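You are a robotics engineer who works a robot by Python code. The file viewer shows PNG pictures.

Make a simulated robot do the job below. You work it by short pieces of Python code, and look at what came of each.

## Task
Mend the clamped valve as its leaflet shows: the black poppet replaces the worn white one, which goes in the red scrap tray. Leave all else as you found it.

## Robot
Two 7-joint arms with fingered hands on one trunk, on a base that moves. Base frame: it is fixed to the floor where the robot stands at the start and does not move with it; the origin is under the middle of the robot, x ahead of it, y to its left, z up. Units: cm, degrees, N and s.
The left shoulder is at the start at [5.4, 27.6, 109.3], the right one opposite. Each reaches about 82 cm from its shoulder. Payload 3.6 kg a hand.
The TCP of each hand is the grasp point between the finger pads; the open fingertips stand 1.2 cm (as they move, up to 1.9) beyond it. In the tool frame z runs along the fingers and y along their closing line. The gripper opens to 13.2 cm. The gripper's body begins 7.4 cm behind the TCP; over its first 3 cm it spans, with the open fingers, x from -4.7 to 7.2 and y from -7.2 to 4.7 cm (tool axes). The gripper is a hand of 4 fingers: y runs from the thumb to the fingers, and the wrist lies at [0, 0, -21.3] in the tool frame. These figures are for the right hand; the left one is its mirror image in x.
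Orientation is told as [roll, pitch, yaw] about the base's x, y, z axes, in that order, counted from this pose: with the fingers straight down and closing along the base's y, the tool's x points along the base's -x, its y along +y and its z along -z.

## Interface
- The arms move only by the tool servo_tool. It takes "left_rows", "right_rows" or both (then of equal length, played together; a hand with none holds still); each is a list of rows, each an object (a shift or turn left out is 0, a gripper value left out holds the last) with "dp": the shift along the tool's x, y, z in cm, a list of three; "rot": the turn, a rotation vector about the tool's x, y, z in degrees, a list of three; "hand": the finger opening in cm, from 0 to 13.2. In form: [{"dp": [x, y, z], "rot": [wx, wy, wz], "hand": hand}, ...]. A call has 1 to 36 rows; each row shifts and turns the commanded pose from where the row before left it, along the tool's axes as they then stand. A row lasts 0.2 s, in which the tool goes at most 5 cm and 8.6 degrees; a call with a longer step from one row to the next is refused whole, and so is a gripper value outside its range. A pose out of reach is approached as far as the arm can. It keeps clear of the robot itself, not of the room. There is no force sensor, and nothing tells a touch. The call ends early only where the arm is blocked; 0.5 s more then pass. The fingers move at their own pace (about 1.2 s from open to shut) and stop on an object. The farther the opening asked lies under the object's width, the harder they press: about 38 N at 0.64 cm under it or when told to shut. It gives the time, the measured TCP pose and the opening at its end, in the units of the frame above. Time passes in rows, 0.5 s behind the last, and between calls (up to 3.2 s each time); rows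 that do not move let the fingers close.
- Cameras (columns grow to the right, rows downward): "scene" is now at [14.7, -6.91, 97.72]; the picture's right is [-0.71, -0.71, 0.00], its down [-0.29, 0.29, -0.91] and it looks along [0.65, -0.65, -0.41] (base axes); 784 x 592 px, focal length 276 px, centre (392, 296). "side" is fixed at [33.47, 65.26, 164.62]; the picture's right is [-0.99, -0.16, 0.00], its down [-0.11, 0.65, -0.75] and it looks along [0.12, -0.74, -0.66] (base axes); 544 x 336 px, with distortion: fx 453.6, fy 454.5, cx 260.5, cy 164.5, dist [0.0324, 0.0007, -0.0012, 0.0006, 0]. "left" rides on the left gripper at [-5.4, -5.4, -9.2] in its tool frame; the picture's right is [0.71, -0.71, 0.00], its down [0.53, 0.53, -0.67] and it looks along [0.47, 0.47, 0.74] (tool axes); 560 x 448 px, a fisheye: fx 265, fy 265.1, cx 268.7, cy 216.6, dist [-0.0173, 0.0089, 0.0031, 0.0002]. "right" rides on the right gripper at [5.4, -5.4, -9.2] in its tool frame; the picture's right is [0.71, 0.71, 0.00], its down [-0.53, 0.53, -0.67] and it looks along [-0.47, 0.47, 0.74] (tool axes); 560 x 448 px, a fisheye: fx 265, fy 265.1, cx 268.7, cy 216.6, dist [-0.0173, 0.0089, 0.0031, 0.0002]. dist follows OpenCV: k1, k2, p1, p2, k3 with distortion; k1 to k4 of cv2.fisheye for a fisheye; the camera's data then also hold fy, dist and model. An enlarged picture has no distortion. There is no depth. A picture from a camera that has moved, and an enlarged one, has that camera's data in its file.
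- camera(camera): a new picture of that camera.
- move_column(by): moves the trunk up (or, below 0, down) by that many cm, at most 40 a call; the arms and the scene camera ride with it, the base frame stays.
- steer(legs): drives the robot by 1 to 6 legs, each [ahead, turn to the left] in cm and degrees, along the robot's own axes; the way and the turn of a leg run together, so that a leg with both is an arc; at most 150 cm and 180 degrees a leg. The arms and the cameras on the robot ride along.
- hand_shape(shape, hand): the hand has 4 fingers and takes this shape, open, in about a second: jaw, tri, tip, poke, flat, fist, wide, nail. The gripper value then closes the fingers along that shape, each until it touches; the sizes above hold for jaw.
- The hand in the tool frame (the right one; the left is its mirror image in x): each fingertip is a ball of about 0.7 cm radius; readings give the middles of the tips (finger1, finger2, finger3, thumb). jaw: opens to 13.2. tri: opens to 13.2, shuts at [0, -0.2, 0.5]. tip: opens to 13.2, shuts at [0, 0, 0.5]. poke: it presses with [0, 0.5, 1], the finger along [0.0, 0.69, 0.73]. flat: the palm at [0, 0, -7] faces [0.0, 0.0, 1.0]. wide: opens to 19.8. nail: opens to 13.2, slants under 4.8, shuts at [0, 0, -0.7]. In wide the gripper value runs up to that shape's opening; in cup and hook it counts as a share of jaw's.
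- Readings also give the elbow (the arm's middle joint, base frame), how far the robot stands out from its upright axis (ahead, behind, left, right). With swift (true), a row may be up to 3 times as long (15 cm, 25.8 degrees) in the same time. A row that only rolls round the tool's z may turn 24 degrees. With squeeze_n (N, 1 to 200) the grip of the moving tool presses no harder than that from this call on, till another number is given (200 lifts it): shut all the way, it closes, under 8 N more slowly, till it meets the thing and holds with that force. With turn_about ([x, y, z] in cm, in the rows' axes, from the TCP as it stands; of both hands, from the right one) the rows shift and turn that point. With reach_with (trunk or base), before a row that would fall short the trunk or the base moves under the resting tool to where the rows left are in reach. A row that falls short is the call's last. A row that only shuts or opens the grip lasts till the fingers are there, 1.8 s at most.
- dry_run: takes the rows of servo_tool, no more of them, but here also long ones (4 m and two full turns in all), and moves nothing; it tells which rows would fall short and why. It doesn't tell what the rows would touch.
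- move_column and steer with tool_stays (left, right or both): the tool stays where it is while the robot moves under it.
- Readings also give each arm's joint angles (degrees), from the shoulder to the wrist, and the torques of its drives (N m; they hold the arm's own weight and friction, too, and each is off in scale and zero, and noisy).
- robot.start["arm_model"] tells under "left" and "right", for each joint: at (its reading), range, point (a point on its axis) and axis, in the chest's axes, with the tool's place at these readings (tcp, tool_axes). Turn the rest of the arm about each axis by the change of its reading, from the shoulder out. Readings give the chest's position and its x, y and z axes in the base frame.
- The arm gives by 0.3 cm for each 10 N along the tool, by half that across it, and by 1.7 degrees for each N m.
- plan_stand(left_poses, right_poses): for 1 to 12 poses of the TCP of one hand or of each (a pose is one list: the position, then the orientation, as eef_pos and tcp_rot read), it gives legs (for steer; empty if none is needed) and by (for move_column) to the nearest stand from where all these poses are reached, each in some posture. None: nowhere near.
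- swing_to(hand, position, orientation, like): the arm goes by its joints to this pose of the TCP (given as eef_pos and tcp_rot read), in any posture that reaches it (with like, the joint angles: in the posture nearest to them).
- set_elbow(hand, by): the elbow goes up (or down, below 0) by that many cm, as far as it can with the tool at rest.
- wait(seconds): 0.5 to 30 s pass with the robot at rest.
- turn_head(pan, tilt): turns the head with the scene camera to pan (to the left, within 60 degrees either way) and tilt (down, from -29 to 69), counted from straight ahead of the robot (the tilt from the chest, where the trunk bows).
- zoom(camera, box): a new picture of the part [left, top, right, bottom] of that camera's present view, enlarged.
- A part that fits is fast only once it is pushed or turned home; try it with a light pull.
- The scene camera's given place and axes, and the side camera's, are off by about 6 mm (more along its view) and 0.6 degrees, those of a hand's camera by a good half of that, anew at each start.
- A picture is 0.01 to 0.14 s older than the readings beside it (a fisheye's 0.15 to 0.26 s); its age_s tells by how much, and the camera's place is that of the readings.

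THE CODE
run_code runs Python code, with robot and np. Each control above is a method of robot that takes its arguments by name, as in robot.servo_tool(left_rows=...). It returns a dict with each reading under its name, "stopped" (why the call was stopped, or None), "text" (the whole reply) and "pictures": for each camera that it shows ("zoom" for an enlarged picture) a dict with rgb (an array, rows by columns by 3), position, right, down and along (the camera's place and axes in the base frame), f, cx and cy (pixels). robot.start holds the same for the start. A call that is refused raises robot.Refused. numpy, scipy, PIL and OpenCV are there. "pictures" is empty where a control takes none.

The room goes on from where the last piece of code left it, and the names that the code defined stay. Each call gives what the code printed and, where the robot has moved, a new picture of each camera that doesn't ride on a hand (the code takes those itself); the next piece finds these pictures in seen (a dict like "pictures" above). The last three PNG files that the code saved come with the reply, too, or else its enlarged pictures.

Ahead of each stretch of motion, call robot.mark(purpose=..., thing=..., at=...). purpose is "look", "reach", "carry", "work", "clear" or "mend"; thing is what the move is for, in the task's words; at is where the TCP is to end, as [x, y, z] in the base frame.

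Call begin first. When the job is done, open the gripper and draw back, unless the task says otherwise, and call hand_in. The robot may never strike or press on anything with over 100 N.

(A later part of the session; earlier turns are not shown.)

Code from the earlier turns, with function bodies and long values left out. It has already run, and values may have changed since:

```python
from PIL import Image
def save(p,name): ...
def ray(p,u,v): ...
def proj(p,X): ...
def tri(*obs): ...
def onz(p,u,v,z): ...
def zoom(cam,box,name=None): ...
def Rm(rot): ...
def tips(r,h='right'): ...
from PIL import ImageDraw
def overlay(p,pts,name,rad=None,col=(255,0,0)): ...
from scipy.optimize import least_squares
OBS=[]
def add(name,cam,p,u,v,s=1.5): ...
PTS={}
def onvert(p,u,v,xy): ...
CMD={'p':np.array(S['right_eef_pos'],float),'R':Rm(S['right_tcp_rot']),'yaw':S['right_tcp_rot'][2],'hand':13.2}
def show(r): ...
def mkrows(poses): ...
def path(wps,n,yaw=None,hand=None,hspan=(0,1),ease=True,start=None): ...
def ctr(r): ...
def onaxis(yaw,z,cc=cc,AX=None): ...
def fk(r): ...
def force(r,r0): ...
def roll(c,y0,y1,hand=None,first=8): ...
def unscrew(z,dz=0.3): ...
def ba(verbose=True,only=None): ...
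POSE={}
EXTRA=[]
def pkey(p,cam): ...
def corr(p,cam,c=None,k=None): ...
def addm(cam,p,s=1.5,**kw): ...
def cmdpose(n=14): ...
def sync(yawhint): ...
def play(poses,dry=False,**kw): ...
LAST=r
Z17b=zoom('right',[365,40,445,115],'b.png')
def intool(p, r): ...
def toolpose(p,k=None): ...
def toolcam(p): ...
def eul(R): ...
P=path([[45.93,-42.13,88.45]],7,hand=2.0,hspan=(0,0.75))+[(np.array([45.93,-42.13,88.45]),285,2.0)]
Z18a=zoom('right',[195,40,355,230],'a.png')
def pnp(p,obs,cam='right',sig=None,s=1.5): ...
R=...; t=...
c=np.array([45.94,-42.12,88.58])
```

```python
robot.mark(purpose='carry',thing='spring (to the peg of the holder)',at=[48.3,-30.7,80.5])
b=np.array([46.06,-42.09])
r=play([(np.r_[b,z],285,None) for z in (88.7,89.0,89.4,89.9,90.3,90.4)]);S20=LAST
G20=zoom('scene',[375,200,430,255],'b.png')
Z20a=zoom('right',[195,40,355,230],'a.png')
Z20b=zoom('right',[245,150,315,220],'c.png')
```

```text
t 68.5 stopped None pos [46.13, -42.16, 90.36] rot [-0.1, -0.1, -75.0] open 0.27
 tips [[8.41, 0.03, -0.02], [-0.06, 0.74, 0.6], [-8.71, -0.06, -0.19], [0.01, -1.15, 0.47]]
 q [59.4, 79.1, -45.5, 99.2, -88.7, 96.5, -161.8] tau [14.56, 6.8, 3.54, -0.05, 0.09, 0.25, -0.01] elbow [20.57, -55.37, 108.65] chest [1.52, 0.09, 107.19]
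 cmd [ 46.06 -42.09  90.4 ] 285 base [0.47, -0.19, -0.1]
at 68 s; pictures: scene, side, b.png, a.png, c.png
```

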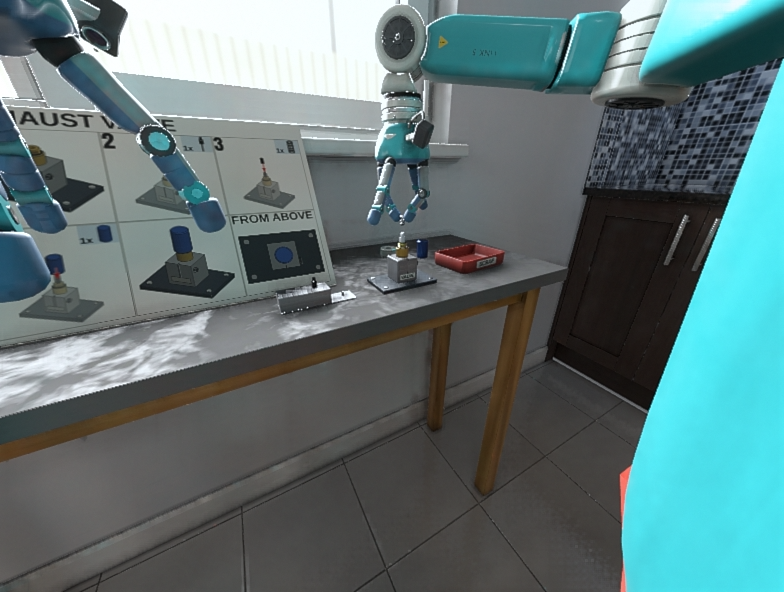

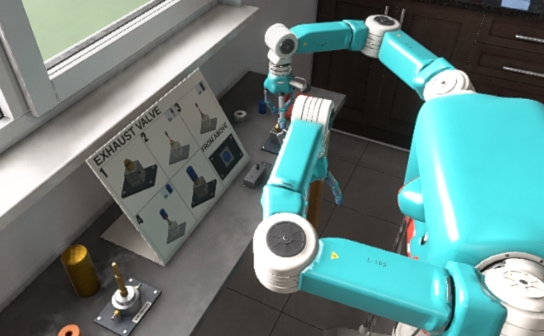

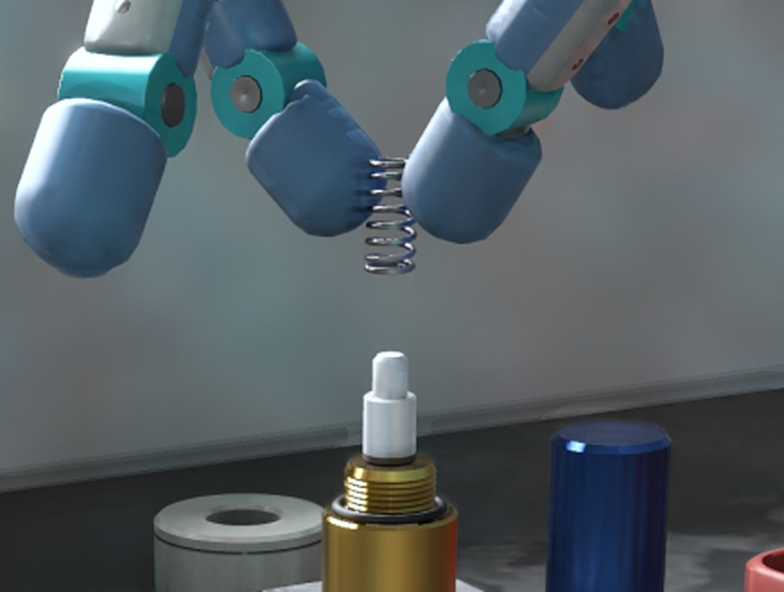

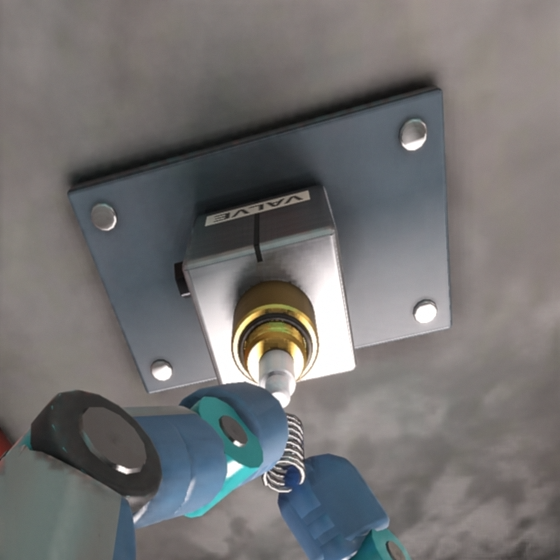

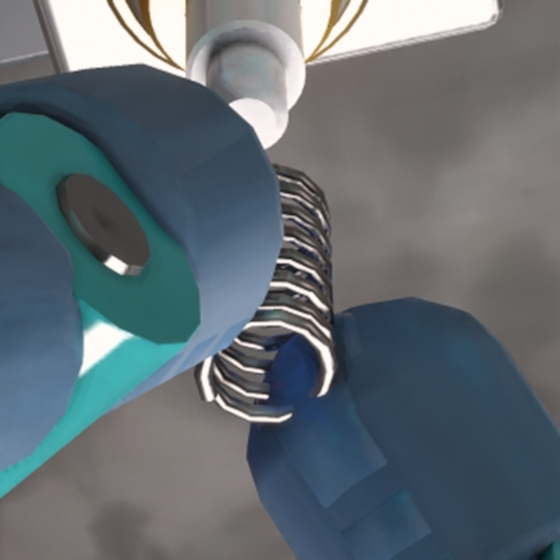

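```python
t,R=pnp(Z20a,dict(scr_fr=(104,217),scr_fl=(414,135),scr_bl=(425,312),scr_br=(162,370.5),pl_fr=(68,192),pl_fl=(442,91),pl_bl=(451,327),pl_br=(148,393),slot=(260,261)))
cG=corr(G20,'scene');cB=corr(Z20b,'right')
top=tri((cG,393.5,162),(cB,265,369));print('top',top,R.T@(top[0]-t))
print('stub top',tri((cG,390,355),(cB,255,122)),'head top',tri((cG,390,395),(cB,246,72)))
def circ(C,rad,axis=[0,0,1],n=40):
    a=np.array(axis,float);a/=np.linalg.norm(a);e=np.cross(a,[1,0,0]);e/=np.linalg.norm(e);f=np.cross(a,e);th=np.linspace(0,2*np.pi,n)
    return np.array(C)+rad*(np.outer(np.cos(th),e)+np.outer(np.sin(th),f))
def draw(p,curves,name=None,scale=1,crop=None):
    im=Image.fromarray(p['rgb']);im=im.resize((im.width*scale,im.height*scale),Image.BICUBIC);d=ImageDraw.Draw(im)
    for c,col in curves: d.line([tuple((x+.5)*scale) for x in proj(p,c)],fill=col)
    if crop: im=im.crop([x*scale for x in crop])
    if name: im.save(name)
    return im
o,d=ray(cG,389.5,268)
for s in np.arange(-.3,.31,.1):
    B=onvert(cG,389.5,268,top[0])+d*s;uv=proj(cB,circ(B,0.4));print(round(s,1),B,R.T@(B-t),'right',uv[:,0].max().round(1),'top',uv[:,1].min().round(1))
B=onvert(cG,389.5,268,top[0])
cv=[(circ(B,.4),'red'),(circ(top[0],.4),'lime')]
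draw(cB,cv,'a.png');draw(cG,cv,'b.png',3,[290,120,490,420])
```

```text
pnp [-0.04 -0.03 -0.09  0.    0.06  0.08] res px [0.1 0.2 0.7 0.5 0.7 0.9 0.6 0.7 0.4]
 true tcp [ 45.98 -42.08  90.27] [ -0.08  -0.14 -74.97] minus cmd [-0.08  0.01 -0.13]
top (array([ 45.72, -41.99,  90.31]), [0.01, 0.01]) [ 0.16 -0.23 -0.04]
stub top (array([ 45.85, -42.07,  87.34]), [0.03, 0.03]) head top (array([ 45.83, -42.09,  86.71]), [0.0, 0.0])
-0.3 [ 45.55 -41.75  88.76] [ 0.44 -0.33  1.51] right 344.6 top 121.5
-0.2 [ 45.62 -41.82  88.75] [ 0.35 -0.29  1.53] right 338.9 top 133.8
-0.1 [ 45.68 -41.89  88.73] [ 0.27 -0.24  1.54] right 333.2 top 146.0
0.0 [ 45.75 -41.96  88.71] [ 0.18 -0.19  1.56] right 327.6 top 158.0
0.1 [ 45.82 -42.04  88.69] [ 0.09 -0.15  1.58] right 322.1 top 169.8
0.2 [ 45.88 -42.11  88.68] [ 0.  -0.1  1.6] right 316.6 top 181.6
0.3 [ 45.95 -42.18  88.66] [-0.08 -0.06  1.61] right 311.2 top 193.2
at 68 s; pictures: a.png, b.png
```

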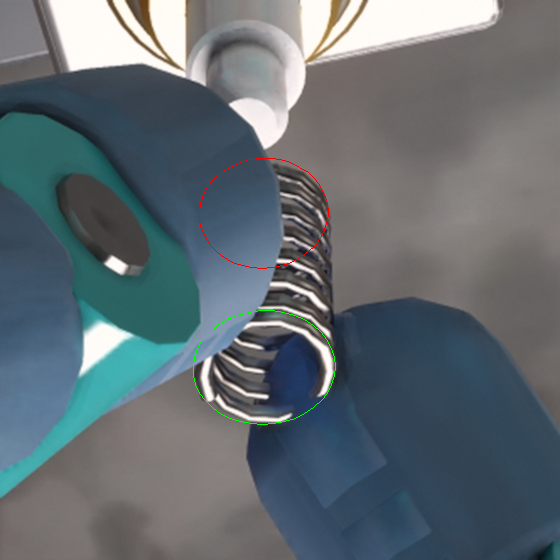

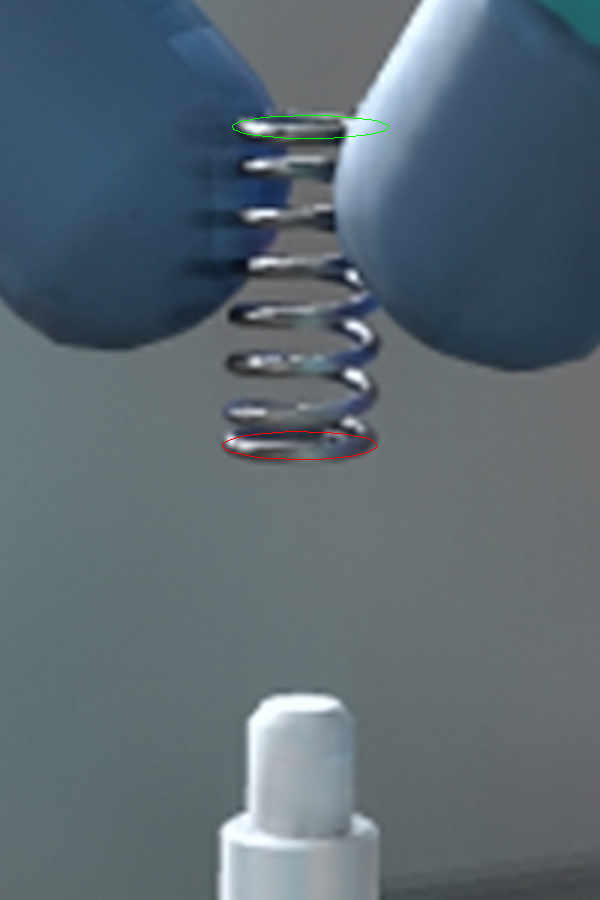

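```python
SB=np.array([0.15,-0.17,1.61]);BIAS=np.array([-0.06,0,-0.08])
def tcpfor(X,off,yaw=285): return np.array(X,float)-Rm([0,0,yaw])@off
g=tcpfor(PTS['pegtop']+[0,0,0.35],SB)-BIAS;print(g)
robot.mark(purpose='carry',thing='spring (to the peg of the holder)',at=[48.45,-30.8,80.5])
P=path([[46.9,-38.5,90.3],[48.2,-32.2,87.5],g+[0,0,2.6],g],13)+[(g,285,None)]
r=play(P);S21=LAST
G21=zoom('scene',[305,260,365,320],'b.png')
Z21a=zoom('right',[195,60,385,230],'a.png')
Z21b=zoom('right',[245,140,315,210],'c.png')
```

```text
[ 48.48 -30.82  81.37]
t 71.5 stopped None pos [48.4, -30.89, 81.38] rot [-0.1, -0.1, -75.0] open 0.38
 tips [[8.56, 0.01, 0.0], [-0.06, 0.74, 0.6], [-8.71, -0.06, -0.19], [-0.1, -1.05, 0.48]]
 q [60.2, 60.8, -53.7, 98.5, -100.3, 91.9, -147.8] tau [16.28, 5.3, 3.73, 0.4, -0.05, 0.16, 0.01] elbow [26.76, -50.01, 102.53] chest [1.53, 0.1, 107.19]
 cmd [ 48.48 -30.82  81.37] 285 base [0.47, -0.19, -0.1]
at 72 s; pictures: scene, side, b.png, a.png, c.png
```

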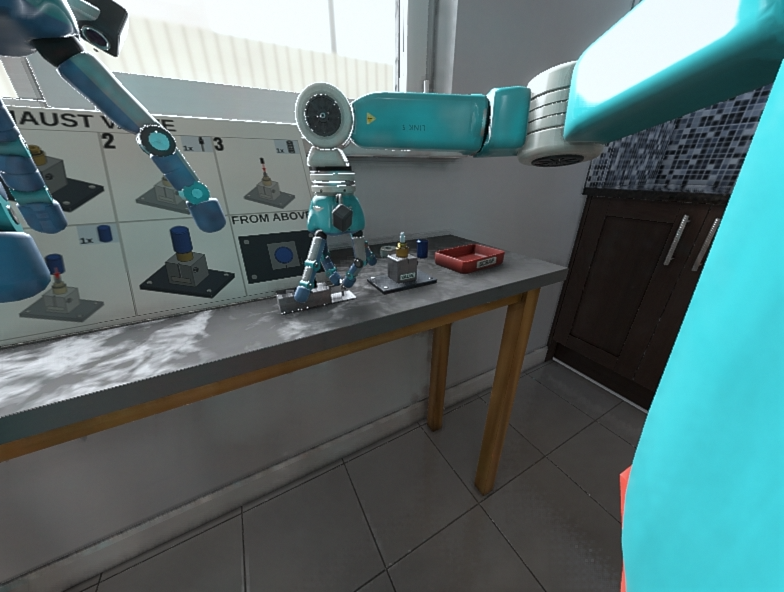

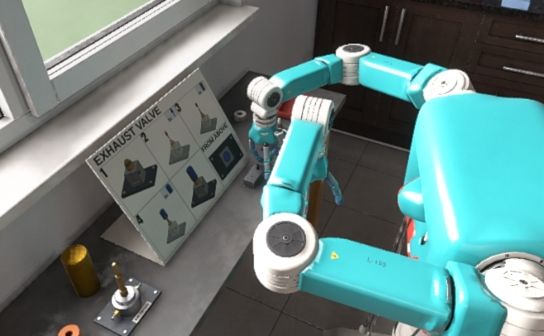

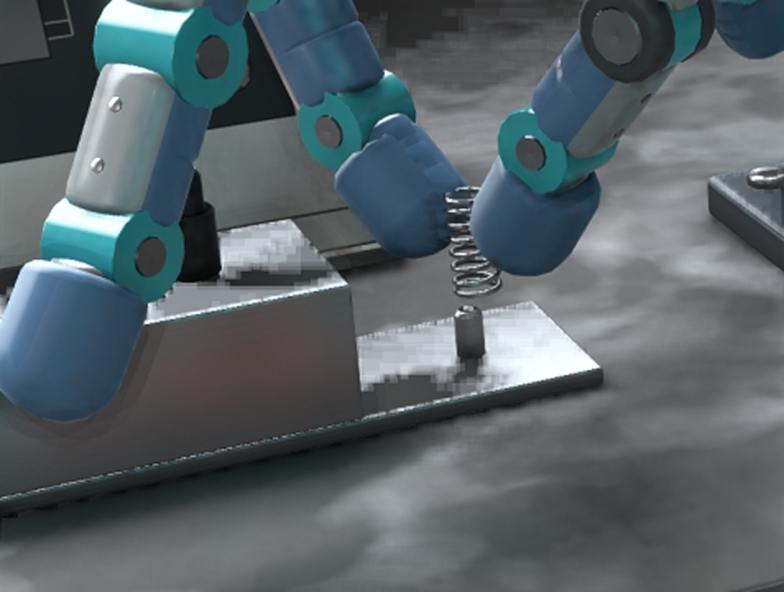

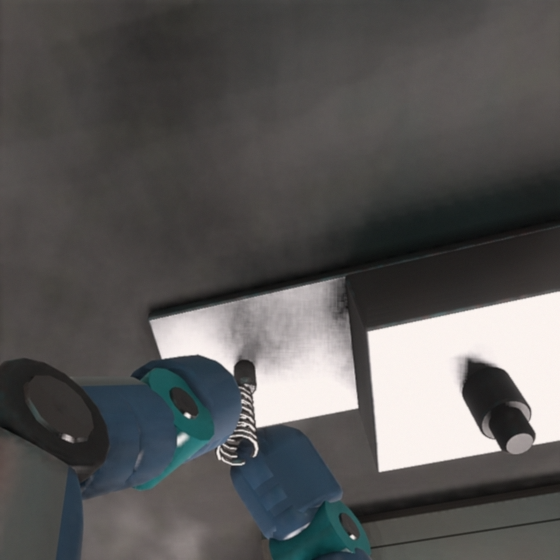

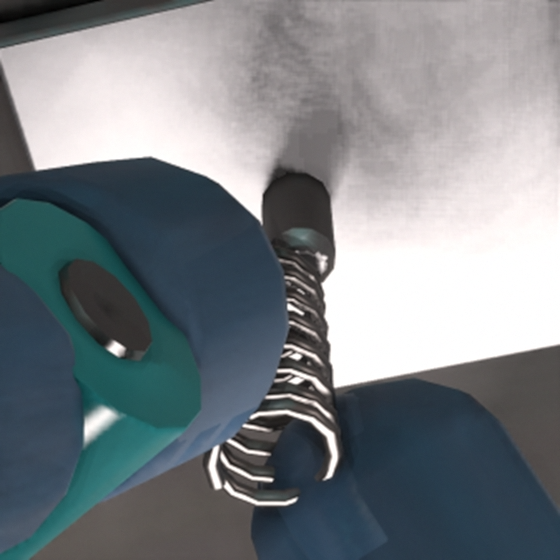

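```python
addm('right',Z21a,hp_f=(150,319),blk_f=(368,330),blk_b=(380,471),blk_bb=(358,408),blk_fb=(346,276),poptop=(520,444))
addm('right',Z21b,s=3,pegbase=(296,203))
addm('scene',G21,s=2,hp_f=(602,369),hp_b=(532,302),pegtop=(468,310),blk_f=(350,284),blk_b=(293,221),blk_fb=(360,419),pegbase=(470.5,352),scr_bl=(768,176),pl_bl=(709,180))
addm('right',Z17b,s=2,pegbase=(190,343))
PTS['pegbase']=PTS['pegtop']-[0,0,.76]
EXTRA.append(lambda P:np.r_[(P['pegbase']-P['pegtop'])[:2],P['pegbase'][2]-P['hp_f'][2]]/0.015)
ba(only=['captop','pegtop','pegbase','poptop','hole','hp_f','blk_f','blk_b','blk_bb','blk_fb'])
t,R=toolpose(Z21a);print(t,eul(R),t-CMD['p'])
cG=corr(G21,'scene');cB=corr(Z21b,'right')
top=tri((cG,468,196),(cB,273,459));print('top',top,R.T@(top[0]-t))
o,d=ray(cG,478,288)
for s in np.arange(-.3,.31,.1):
    B=onvert(cG,478,288,top[0])+d*s;uv=proj(cB,circ(B,0.4));print(round(s,1),B,R.T@(B-t),'right',uv[:,0].max().round(1),'top',uv[:,1].min().round(1))
B=onvert(cG,478,288,top[0])
cv=[(circ(B,.4),'red'),(circ(top[0],.4),'lime'),(circ(PTS['pegbase'],.23),'yellow'),(circ(PTS['pegtop']-[0,0,.08],.23),'yellow')]
draw(cB,cv,'a.png',2,[150,130,400,530]);draw(cG,cv,'b.png',3,[400,160,560,380])
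```

```text
scene [ 0.81  0.72 -0.04 -0.4   0.22  0.47] sd [0.14 0.14 0.15 0.17 0.17 0.15]
side [ 0.09  0.06 -0.03  0.06 -0.19 -0.02] sd [0.5  0.47 0.58 0.21 0.22 0.29]
right [-0.47  0.33  0.2   0.26 -0.11  0.12] sd [0.06 0.07 0.08 0.17 0.15 0.16]
blk_b [ 50.41 -28.91  80.82] sd [0.08 0.07 0.08] res ri0.03 sc0.03 ri0.02 sc0.03
blk_bb [ 50.45 -28.93  78.55] sd [0.08 0.07 0.08] res ri0.04 ri0.03
blk_f [ 47.44 -28.02  80.83] sd [0.07 0.07 0.08] res ri0.01 sc0.00 ri0.01 sc0.02
blk_fb [ 47.47 -28.01  78.55] sd [0.07 0.07 0.08] res ri0.02 sc0.04 ri0.02 sc0.03
captop [ 45.86 -42.13  88.96] sd [0.05 0.05 0.06] res si0.04 ri0.05 sc0.08 ri0.02 sc0.04 ri0.01 ri0.01
hole [ 50.53 -23.25  80.86] sd [0.14 0.1  0.1 ] res si0.03 ri0.04 sc0.03 sc0.01
hp_f [ 46.28 -31.82  78.54] sd [0.06 0.06 0.08] res ri0.04 sc0.04 sc0.01 sc0.01 ri0.05 sc0.01 ri0.03 sc0.02
pegbase [ 48.28 -30.69  78.55] sd [0.07 0.06 0.08] res ri0.01 sc0.02 ri0.08
pegtop [ 48.27 -30.7   79.3 ] sd [0.07 0.06 0.08] res si0.06 ri0.04 sc0.02 sc0.04 sc0.00 ri0.05 sc0.00 sc0.02
poptop [ 49.51 -26.59  82.53] sd [0.09 0.07 0.08] res si0.03 ri0.06 sc0.02 sc0.00 ri0.00
[ 48.32 -30.98  81.38] [ -0.17  -0.14 -74.99] [-0.16 -0.16  0.01]
top (array([ 48.29, -30.93,  81.24]), [0.03, 0.03]) [ 0.06 -0.02  0.14]
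-0.3 [ 48.06 -30.78  79.75] [ 0.27 -0.2   1.63] right 338.7 top 225.2
-0.2 [ 48.13 -30.83  79.71] [ 0.2  -0.14  1.67] right 336.6 top 234.9
-0.1 [ 48.21 -30.88  79.68] [ 0.13 -0.08  1.71] right 334.5 top 244.6
0.0 [ 48.28 -30.93  79.64] [ 0.06 -0.02  1.75] right 332.4 top 254.0
0.1 [ 48.36 -30.99  79.6 ] [-0.01  0.04  1.79] right 330.3 top 263.4
0.2 [ 48.44 -31.04  79.56] [-0.08  0.1   1.82] right 328.3 top 272.6
0.3 [ 48.51 -31.09  79.52] [-0.15  0.16  1.86] right 326.3 top 281.7
at 72 s; pictures: a.png, b.png
```

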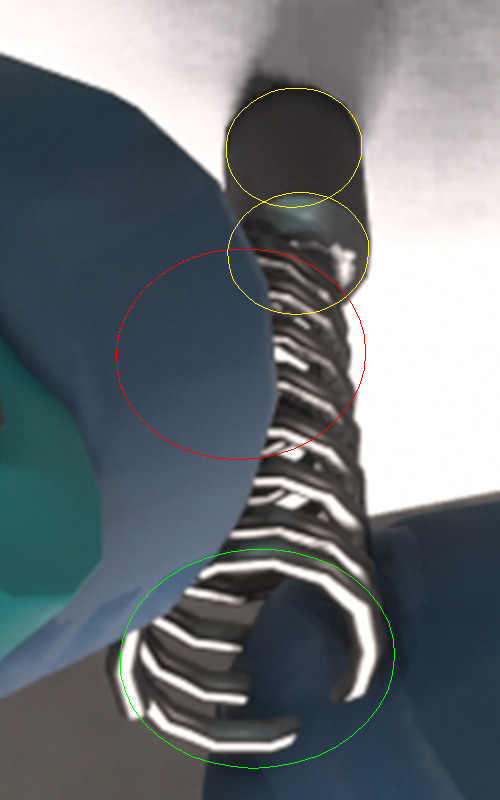

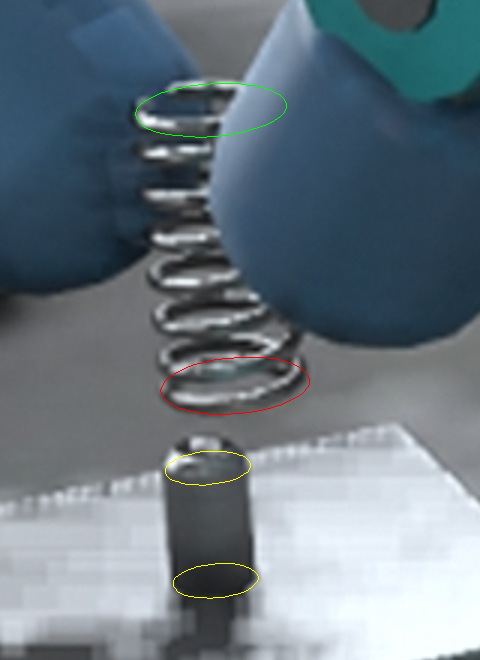

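```python
tc=toolcam(Z21b)
def fitB(tc,z,right,top,rad=0.39):
    f=lambda x:(lambda uv:[uv[:,0].max()-right,uv[:,1].min()-top])(proj(tc,circ([x[0],x[1],z],rad,n=200)))
    return np.r_[least_squares(f,[0,0]).x,z]
for z in (1.5,1.57,1.65,1.72):
    b=fitB(tc,z,324,250);tp=onz(tc,273,459,z-1.6);W=t+R@b
    print(z,b,tp,'world',W,'minus peg',W-PTS['pegtop'],'scene px',proj(cG,W)[0],proj(cG,t+R@tp)[0])
print(proj(cG,PTS['pegtop']),fitB(toolcam(Z20b),1.57,329,163))
```

```text
1.5 [ 0.15 -0.2   1.5 ] [ 0.16 -0.18 -0.1 ] world [ 48.09 -30.89  79.88] minus peg [-0.19 -0.19  0.58] scene px [482.04 277.92] [472.66 185.81]
1.57 [ 0.12 -0.16  1.57] [ 0.13 -0.14 -0.03] world [ 48.13 -30.91  79.81] minus peg [-0.15 -0.21  0.51] scene px [481.76 280.95] [472.43 188.79]
1.65 [ 0.09 -0.12  1.65] [ 0.09 -0.1   0.05] world [ 48.17 -30.93  79.73] minus peg [-0.1  -0.23  0.43] scene px [481.44 284.39] [472.16 192.17]
1.72 [ 0.06 -0.09  1.72] [ 0.05 -0.06  0.12] world [ 48.21 -30.95  79.66] minus peg [-0.06 -0.24  0.36] scene px [481.16 287.4 ] [471.93 195.13]
[[468.4  311.03]] [ 0.16 -0.17  1.57]
at 72 s; pictures: none, as the robot has not moved
```

```python
g=CMD['p']+[0.10,0.22,-0.2]
r=play([(g,285,None),(g,285,None)]);S22=LAST
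G22=zoom('scene',[325,272,355,302],'b.png')
Z22a=zoom('right',[195,60,385,230])
Z22b=zoom('right',[245,140,315,210],'c.png')
```

```text
t 72.1 stopped None pos [48.52, -30.7, 81.03] rot [-0.1, -0.1, -75.0] open 0.38
 tips [[8.56, 0.01, 0.0], [-0.06, 0.74, 0.6], [-8.71, -0.06, -0.19], [-0.1, -1.05, 0.48]]
 q [60.2, 60.4, -53.9, 98.2, -100.5, 91.8, -147.7] tau [17.55, 5.18, 3.56, 0.46, -0.06, 0.2, 0.03] elbow [26.9, -49.84, 102.25] chest [1.54, 0.1, 107.19]
 cmd [ 48.58 -30.6   81.17] 285 base [0.47, -0.19, -0.1]
at 72 s; pictures: scene, side, b.png, c.png
```

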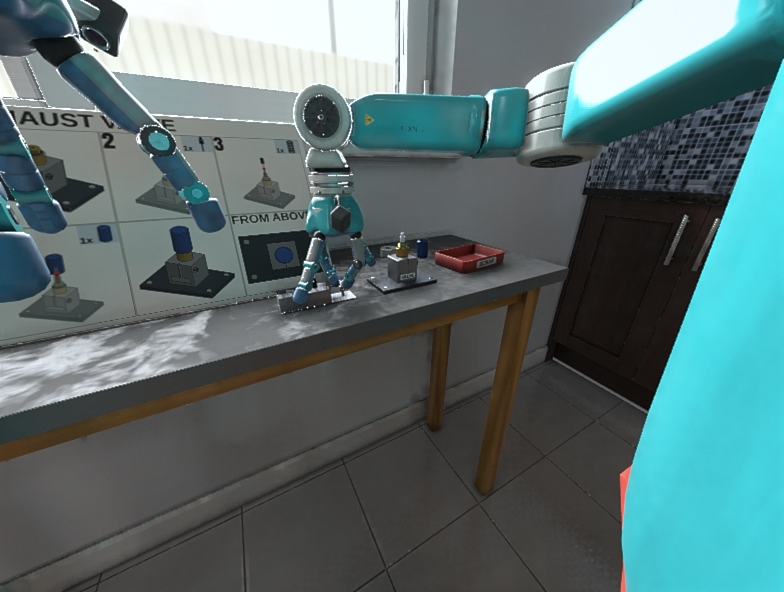

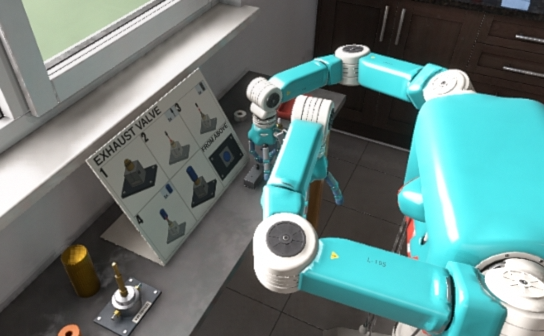

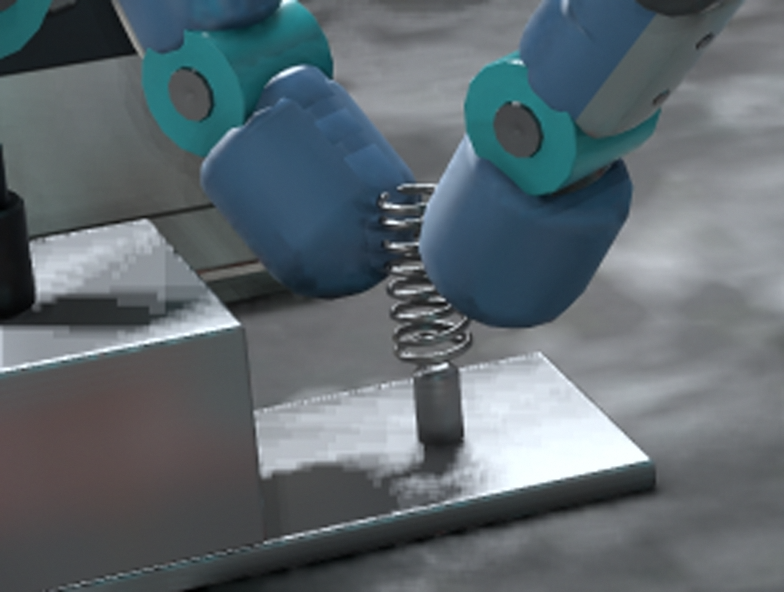

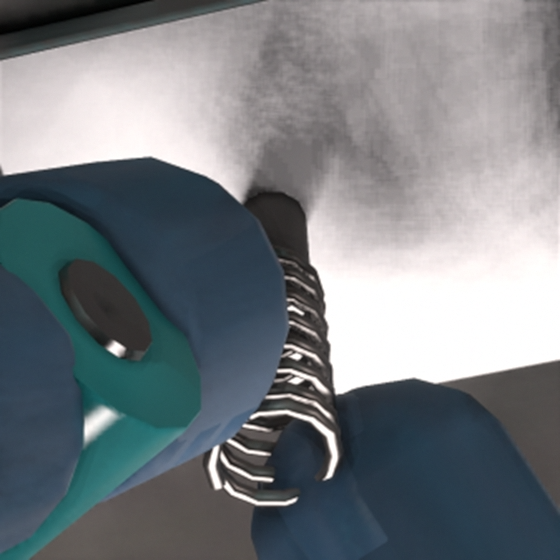

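```python
g=CMD['p']+[-0.04,0.03,0]
r=play([(g-[0,0,dz],285,None) for dz in (0.15,0.35,0.55,0.75,0.8)]);S23=LAST
G23=zoom('scene',[325,272,355,302],'b.png')
Z23b=zoom('right',[245,140,315,210],'c.png')
```

```text
t 73.3 stopped None pos [48.49, -30.65, 80.35] rot [-0.2, -0.1, -75.0] open 0.38
 tips [[8.56, 0.01, 0.0], [-0.06, 0.74, 0.6], [-8.71, -0.06, -0.19], [-0.1, -1.05, 0.48]]
 q [59.6, 59.9, -54.4, 97.8, -101.3, 90.9, -147.8] tau [16.36, 5.24, 3.48, 0.62, 0.0, 0.12, 0.0] elbow [26.79, -49.82, 101.81] chest [1.54, 0.09, 107.19]
 cmd [ 48.54 -30.57  80.37] 285 base [0.47, -0.19, -0.1]
at 73 s; pictures: scene, side, b.png, c.png
```

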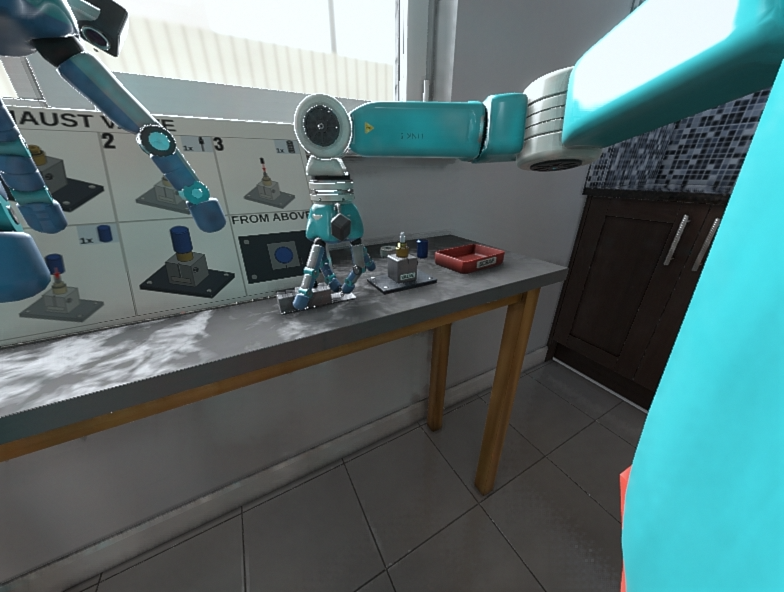

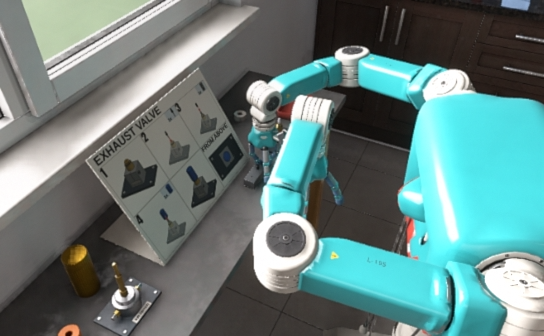

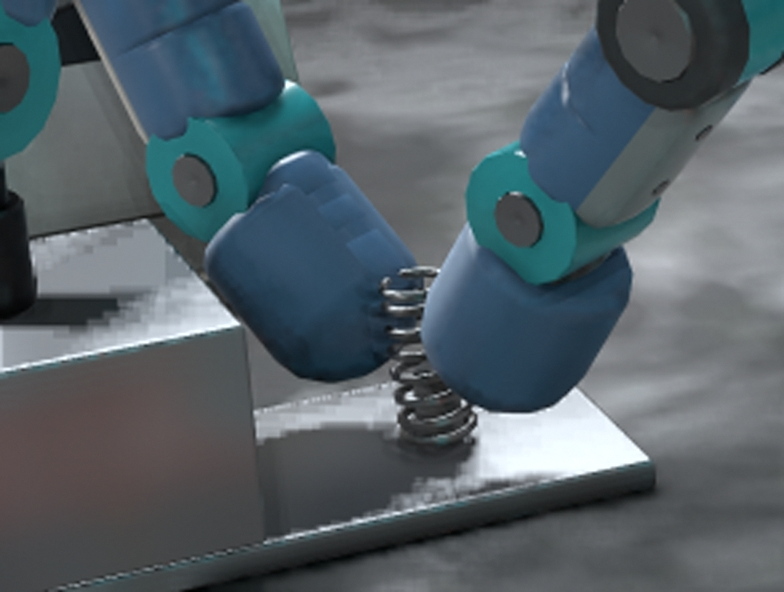

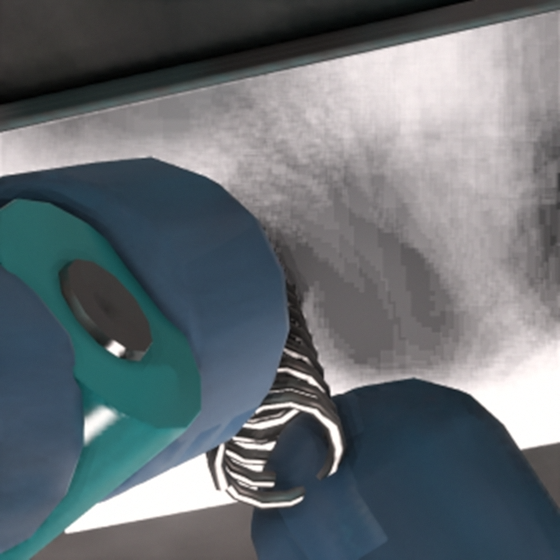

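```python
G23=zoom('scene',[325,272,355,302],'b.png')
Z23b=zoom('right',[245,140,315,210],'c.png');print(Z23b['age_s'],G23['age_s'])
Z23s=zoom('side',[245,145,285,185],'a.png')
```

```text
0.183 0.033
at 73 s; pictures: b.png, c.png, a.png
```

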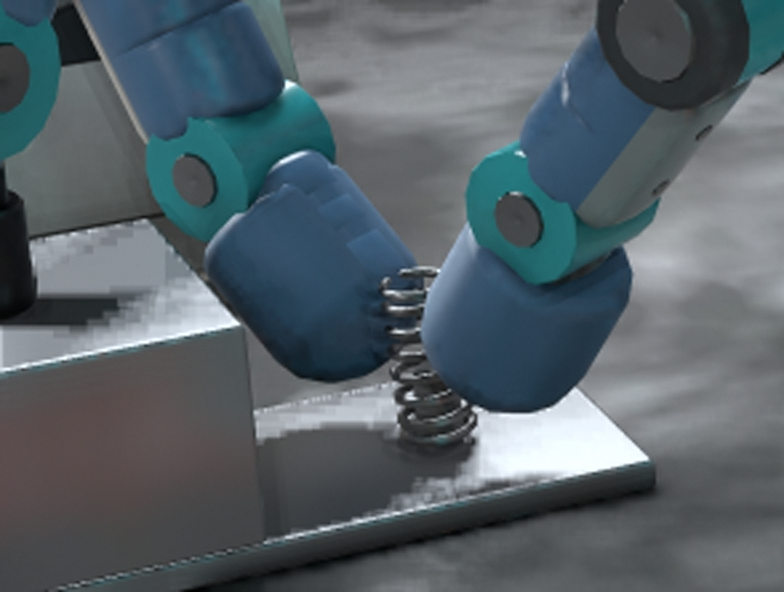

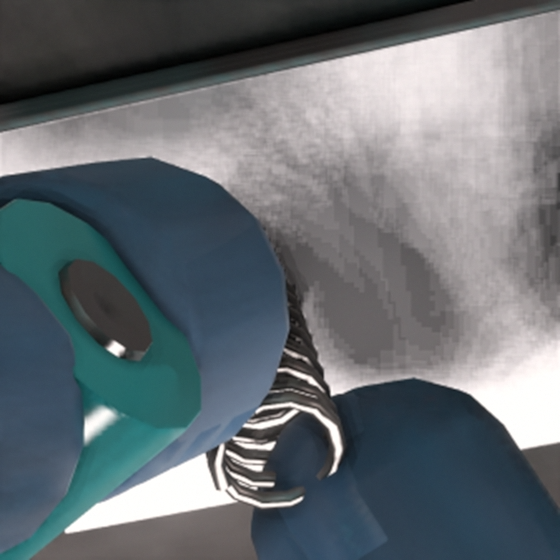

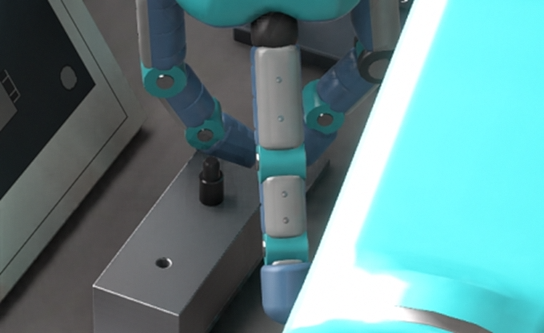

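```python
Z23a=zoom('right',[215,110,385,230],'a.png')
Image.fromarray(G23['rgb'][250:480,350:530]).resize((720,920),Image.BICUBIC).save('b.png')
Image.fromarray(Z22a['rgb']).save('c.png')
```

```text
at 73 s; pictures: a.png, b.png, c.png
```

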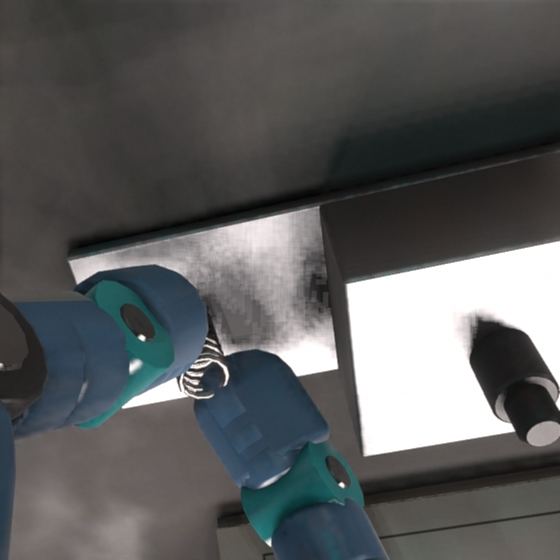

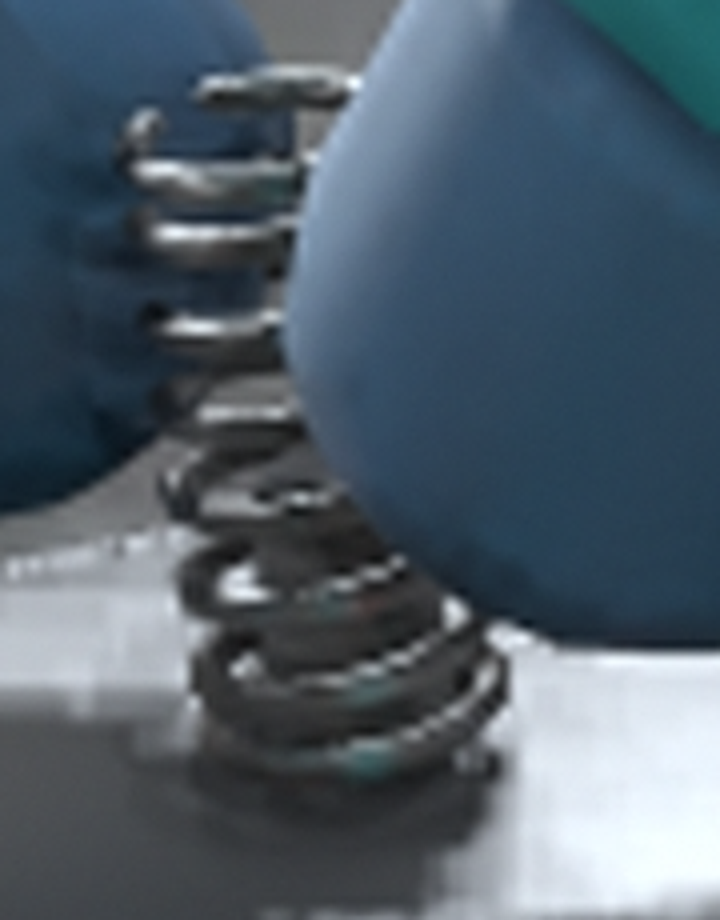

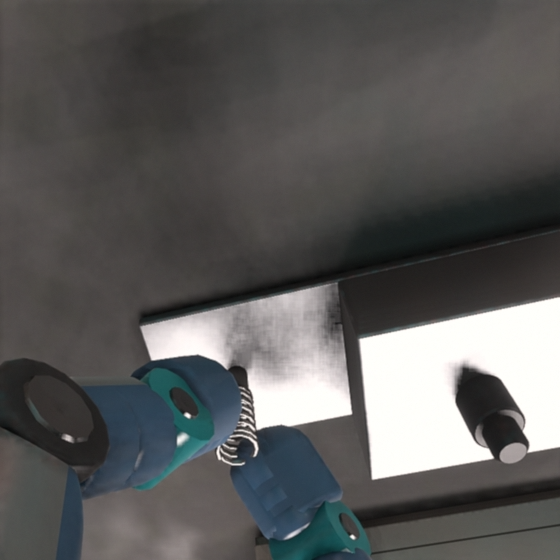

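```python
t,R=pnp(Z23a,dict(hp_f=(68,260),hp_b=(123,407),blk_f=(346,283),blk_b=(364,456),blk_bb=(338,369),blk_fb=(320,206),poptop=(544,433)))
cB=corr(Z23b,'right');cG=corr(G23,'scene')
pb=PTS['pegbase'];print('peg base in tool',R.T@(pb-t))
cv=[(circ(pb,.23),'yellow'),(circ(pb+[0,0,.68],.23),'yellow'),(circ(pb+[0,0,.1],.39),'red')]
draw(cB,cv,'a.png',2,[150,130,400,530]);draw(cG,cv,'b.png',4,[350,250,530,480])
t2,R2=pnp(Z22a,dict(hp_f=(140,326),blk_f=(359,339),blk_b=(372,479),blk_bb=(351,414),blk_fb=(338,282),poptop=(513,453)))
```

```text
pnp [-0.13 -0.09  0.07  0.    0.03 -0.14] res px [0.7 1.6 0.4 1.  1.3 1.4 0.6]
 true tcp [ 48.38 -30.61  80.31] [ -0.07  -0.12 -75.16] minus cmd [-0.16 -0.04 -0.06]
peg base in tool [-0.05 -0.12  1.76]
pnp [-0.04 -0.11  0.02  0.01 -0.02 -0.09] res px [1.2 0.8 0.2 1.9 1.1 0.9]
 true tcp [ 48.37 -30.8   81.19] [ -0.2  -0.1 -75.1] minus cmd [-0.17 -0.24  0.81]
at 73 s; pictures: a.png, b.png
```

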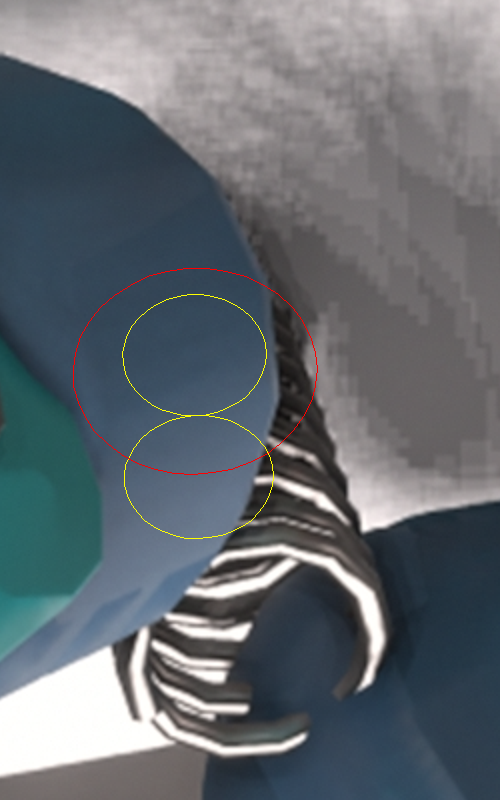

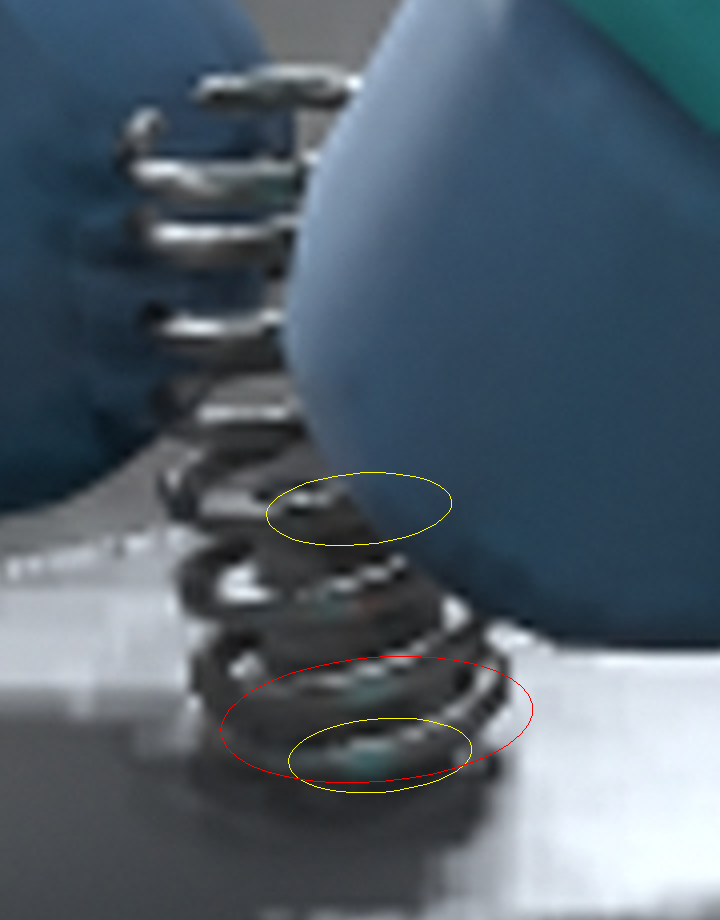

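```python
robot.mark(purpose='clear',thing='spring',at=[48.5,-30.6,83])
c=CMD['p']+[0,-0.08,-0.08]
r=play([(c,285,None),(c,285,1.8)])
G24=zoom('scene',[325,272,355,302],'a.png')
VX=np.array([45.86,-42.12]);BIAS=np.array([-0.08,-0.02,-0.08])
g=tcpfor(np.r_[VX,86.38],np.array([0,-0.12,0.55]))-BIAS;print(g)
robot.mark(purpose='reach',thing='worn white poppet',at=[round(x,1) for x in g])
P=path([c+[0,0,2.8],[48,-33,87.2],[46.5,-39.5,89.8],g+[0,0,2.0],g],16)+[(g,285,None)]*2
r=play(P);S25=LAST
G25=zoom('scene',[375,205,430,260],'b.png')
Z25a=zoom('right',[195,40,355,230],'c.png')
```

```text
t 75.0 stopped None pos [48.41, -30.73, 80.28] rot [-0.1, -0.1, -75.0] open 1.71
 tips [[9.58, -0.01, -0.92], [0.02, 1.59, 0.6], [-9.47, -0.01, -0.78], [-0.02, -1.6, 0.51]]
 q [59.5, 60.0, -54.4, 97.9, -101.3, 90.9, -147.9] tau [17.2, 5.29, 3.66, 0.77, 0.04, 0.18, 0.01] elbow [26.53, -49.65, 102.01] chest [1.53, 0.09, 107.19]
 cmd [ 48.54 -30.65  80.29] 285 base [0.47, -0.19, -0.1]
[ 46.06 -42.07  87.01]
t 78.7 stopped None pos [46.06, -42.06, 86.96] rot [-0.1, -0.1, -75.0] open 1.75
 tips [[9.58, -0.01, -0.92], [0.02, 1.59, 0.6], [-9.62, 0.03, -0.9], [-0.02, -1.6, 0.51]]
 q [56.3, 78.1, -47.1, 99.5, -91.2, 92.5, -161.7] tau [13.93, 7.11, 3.64, 0.29, 0.03, 0.18, 0.02] elbow [20.5, -55.56, 107.61] chest [1.52, 0.1, 107.19]
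 cmd [ 46.06 -42.07  87.01] 285 base [0.47, -0.19, -0.1]
at 79 s; pictures: scene, side, a.png, b.png, c.png
```

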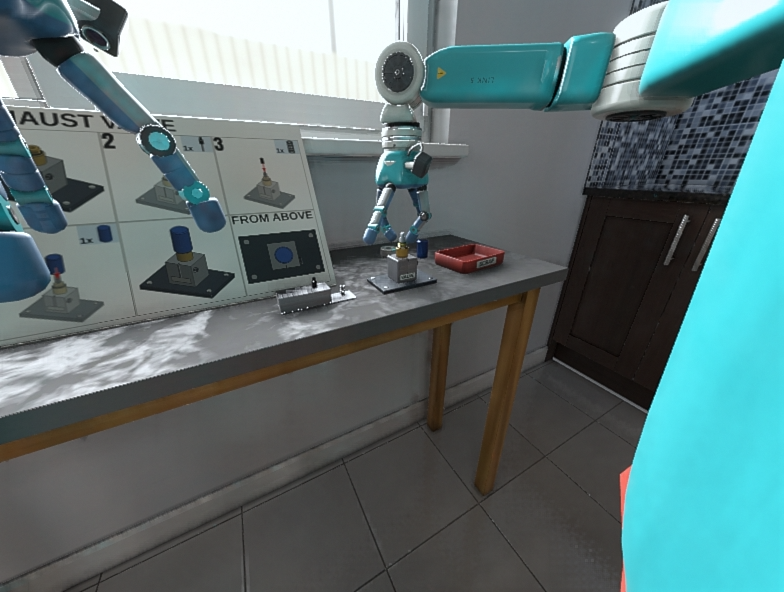

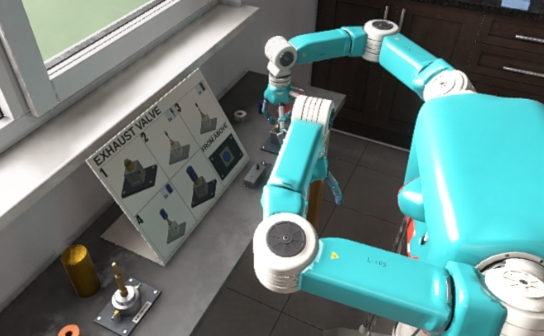

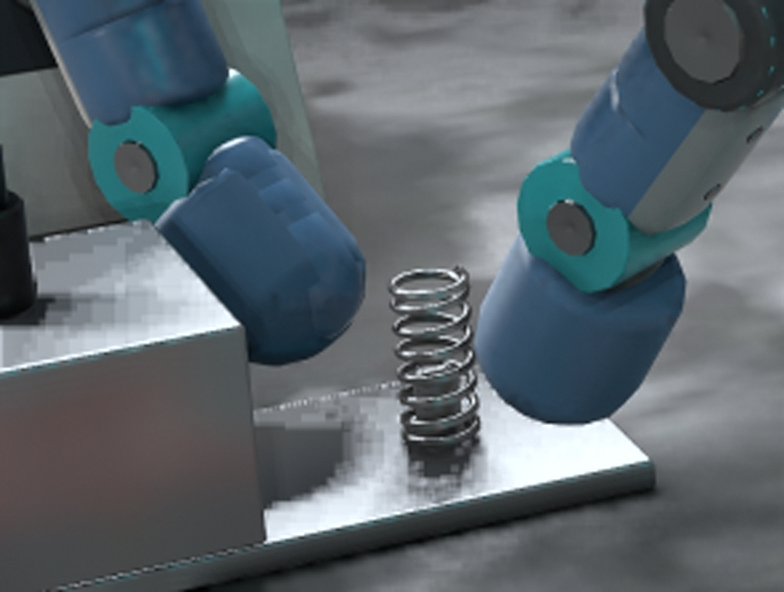

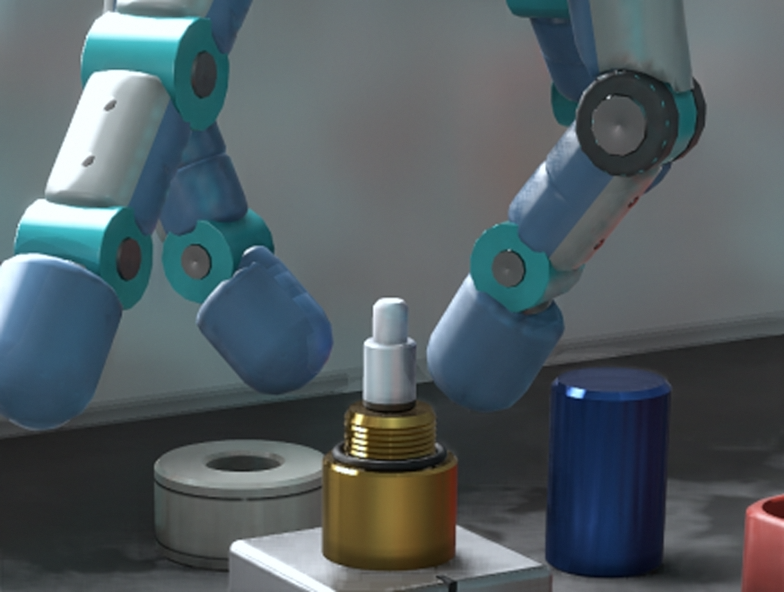

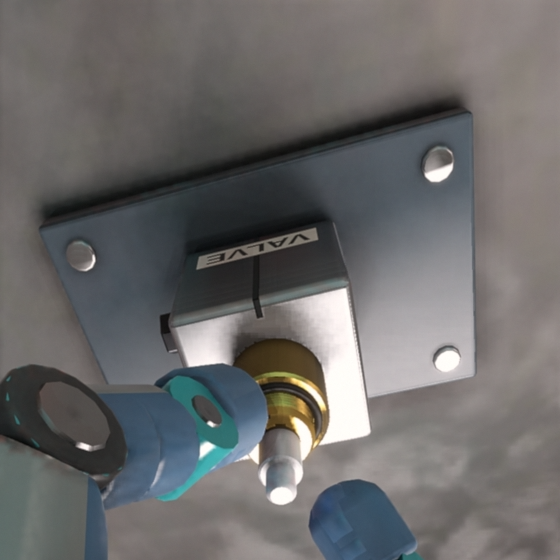

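```python
t,R=pnp(Z25a,dict(scr_fr=(81,256),scr_fl=(438,164),scr_bl=(446,358),pl_fr=(39,229),pl_fl=(473,113),pl_bl=(476,376),slot=(260,317)))
st=tri((corr(G25,'scene'),390,301),(corr(Z25a,'right'),282,494));print(st,R.T@(st[0]-t))
c=CMD['p'].copy()
r=play([(c,285,0.0),(c,285,0.0)],squeeze_n=5)
G26=zoom('scene',[375,205,430,260],'a.png');Z26b=zoom('right',[245,140,315,210],'b.png')
```

```text
pnp [-0.04 -0.11 -0.06 -0.02  0.03 -0.05] res px [0.4 0.7 1.6 0.9 1.8 1.5 1. ]
 true tcp [ 45.99 -42.06  86.97] [ -0.13  -0.19 -75.  ] minus cmd [-0.07  0.01 -0.04]
(array([ 45.85, -42.08,  87.33]), [0.0, 0.0]) [ 0.01 -0.14 -0.36]
t 80.2 stopped None pos [45.96, -42.11, 86.82] rot [-0.1, -0.1, -75.0] open 0.38
 tips [[8.65, 0.01, -0.22], [-0.01, 0.83, 0.46], [-8.8, -0.07, -0.28], [0.03, -0.92, 0.52]]
 q [56.1, 78.2, -47.1, 99.7, -91.2, 92.4, -161.7] tau [14.12, 7.35, 3.77, -0.1, -0.01, 0.16, 0.04] elbow [20.5, -55.56, 107.61] chest [1.52, 0.09, 107.19]
 cmd [ 46.06 -42.07  87.01] 285 base [0.47, -0.19, -0.1]
at 80 s; pictures: scene, side, a.png, b.png
```

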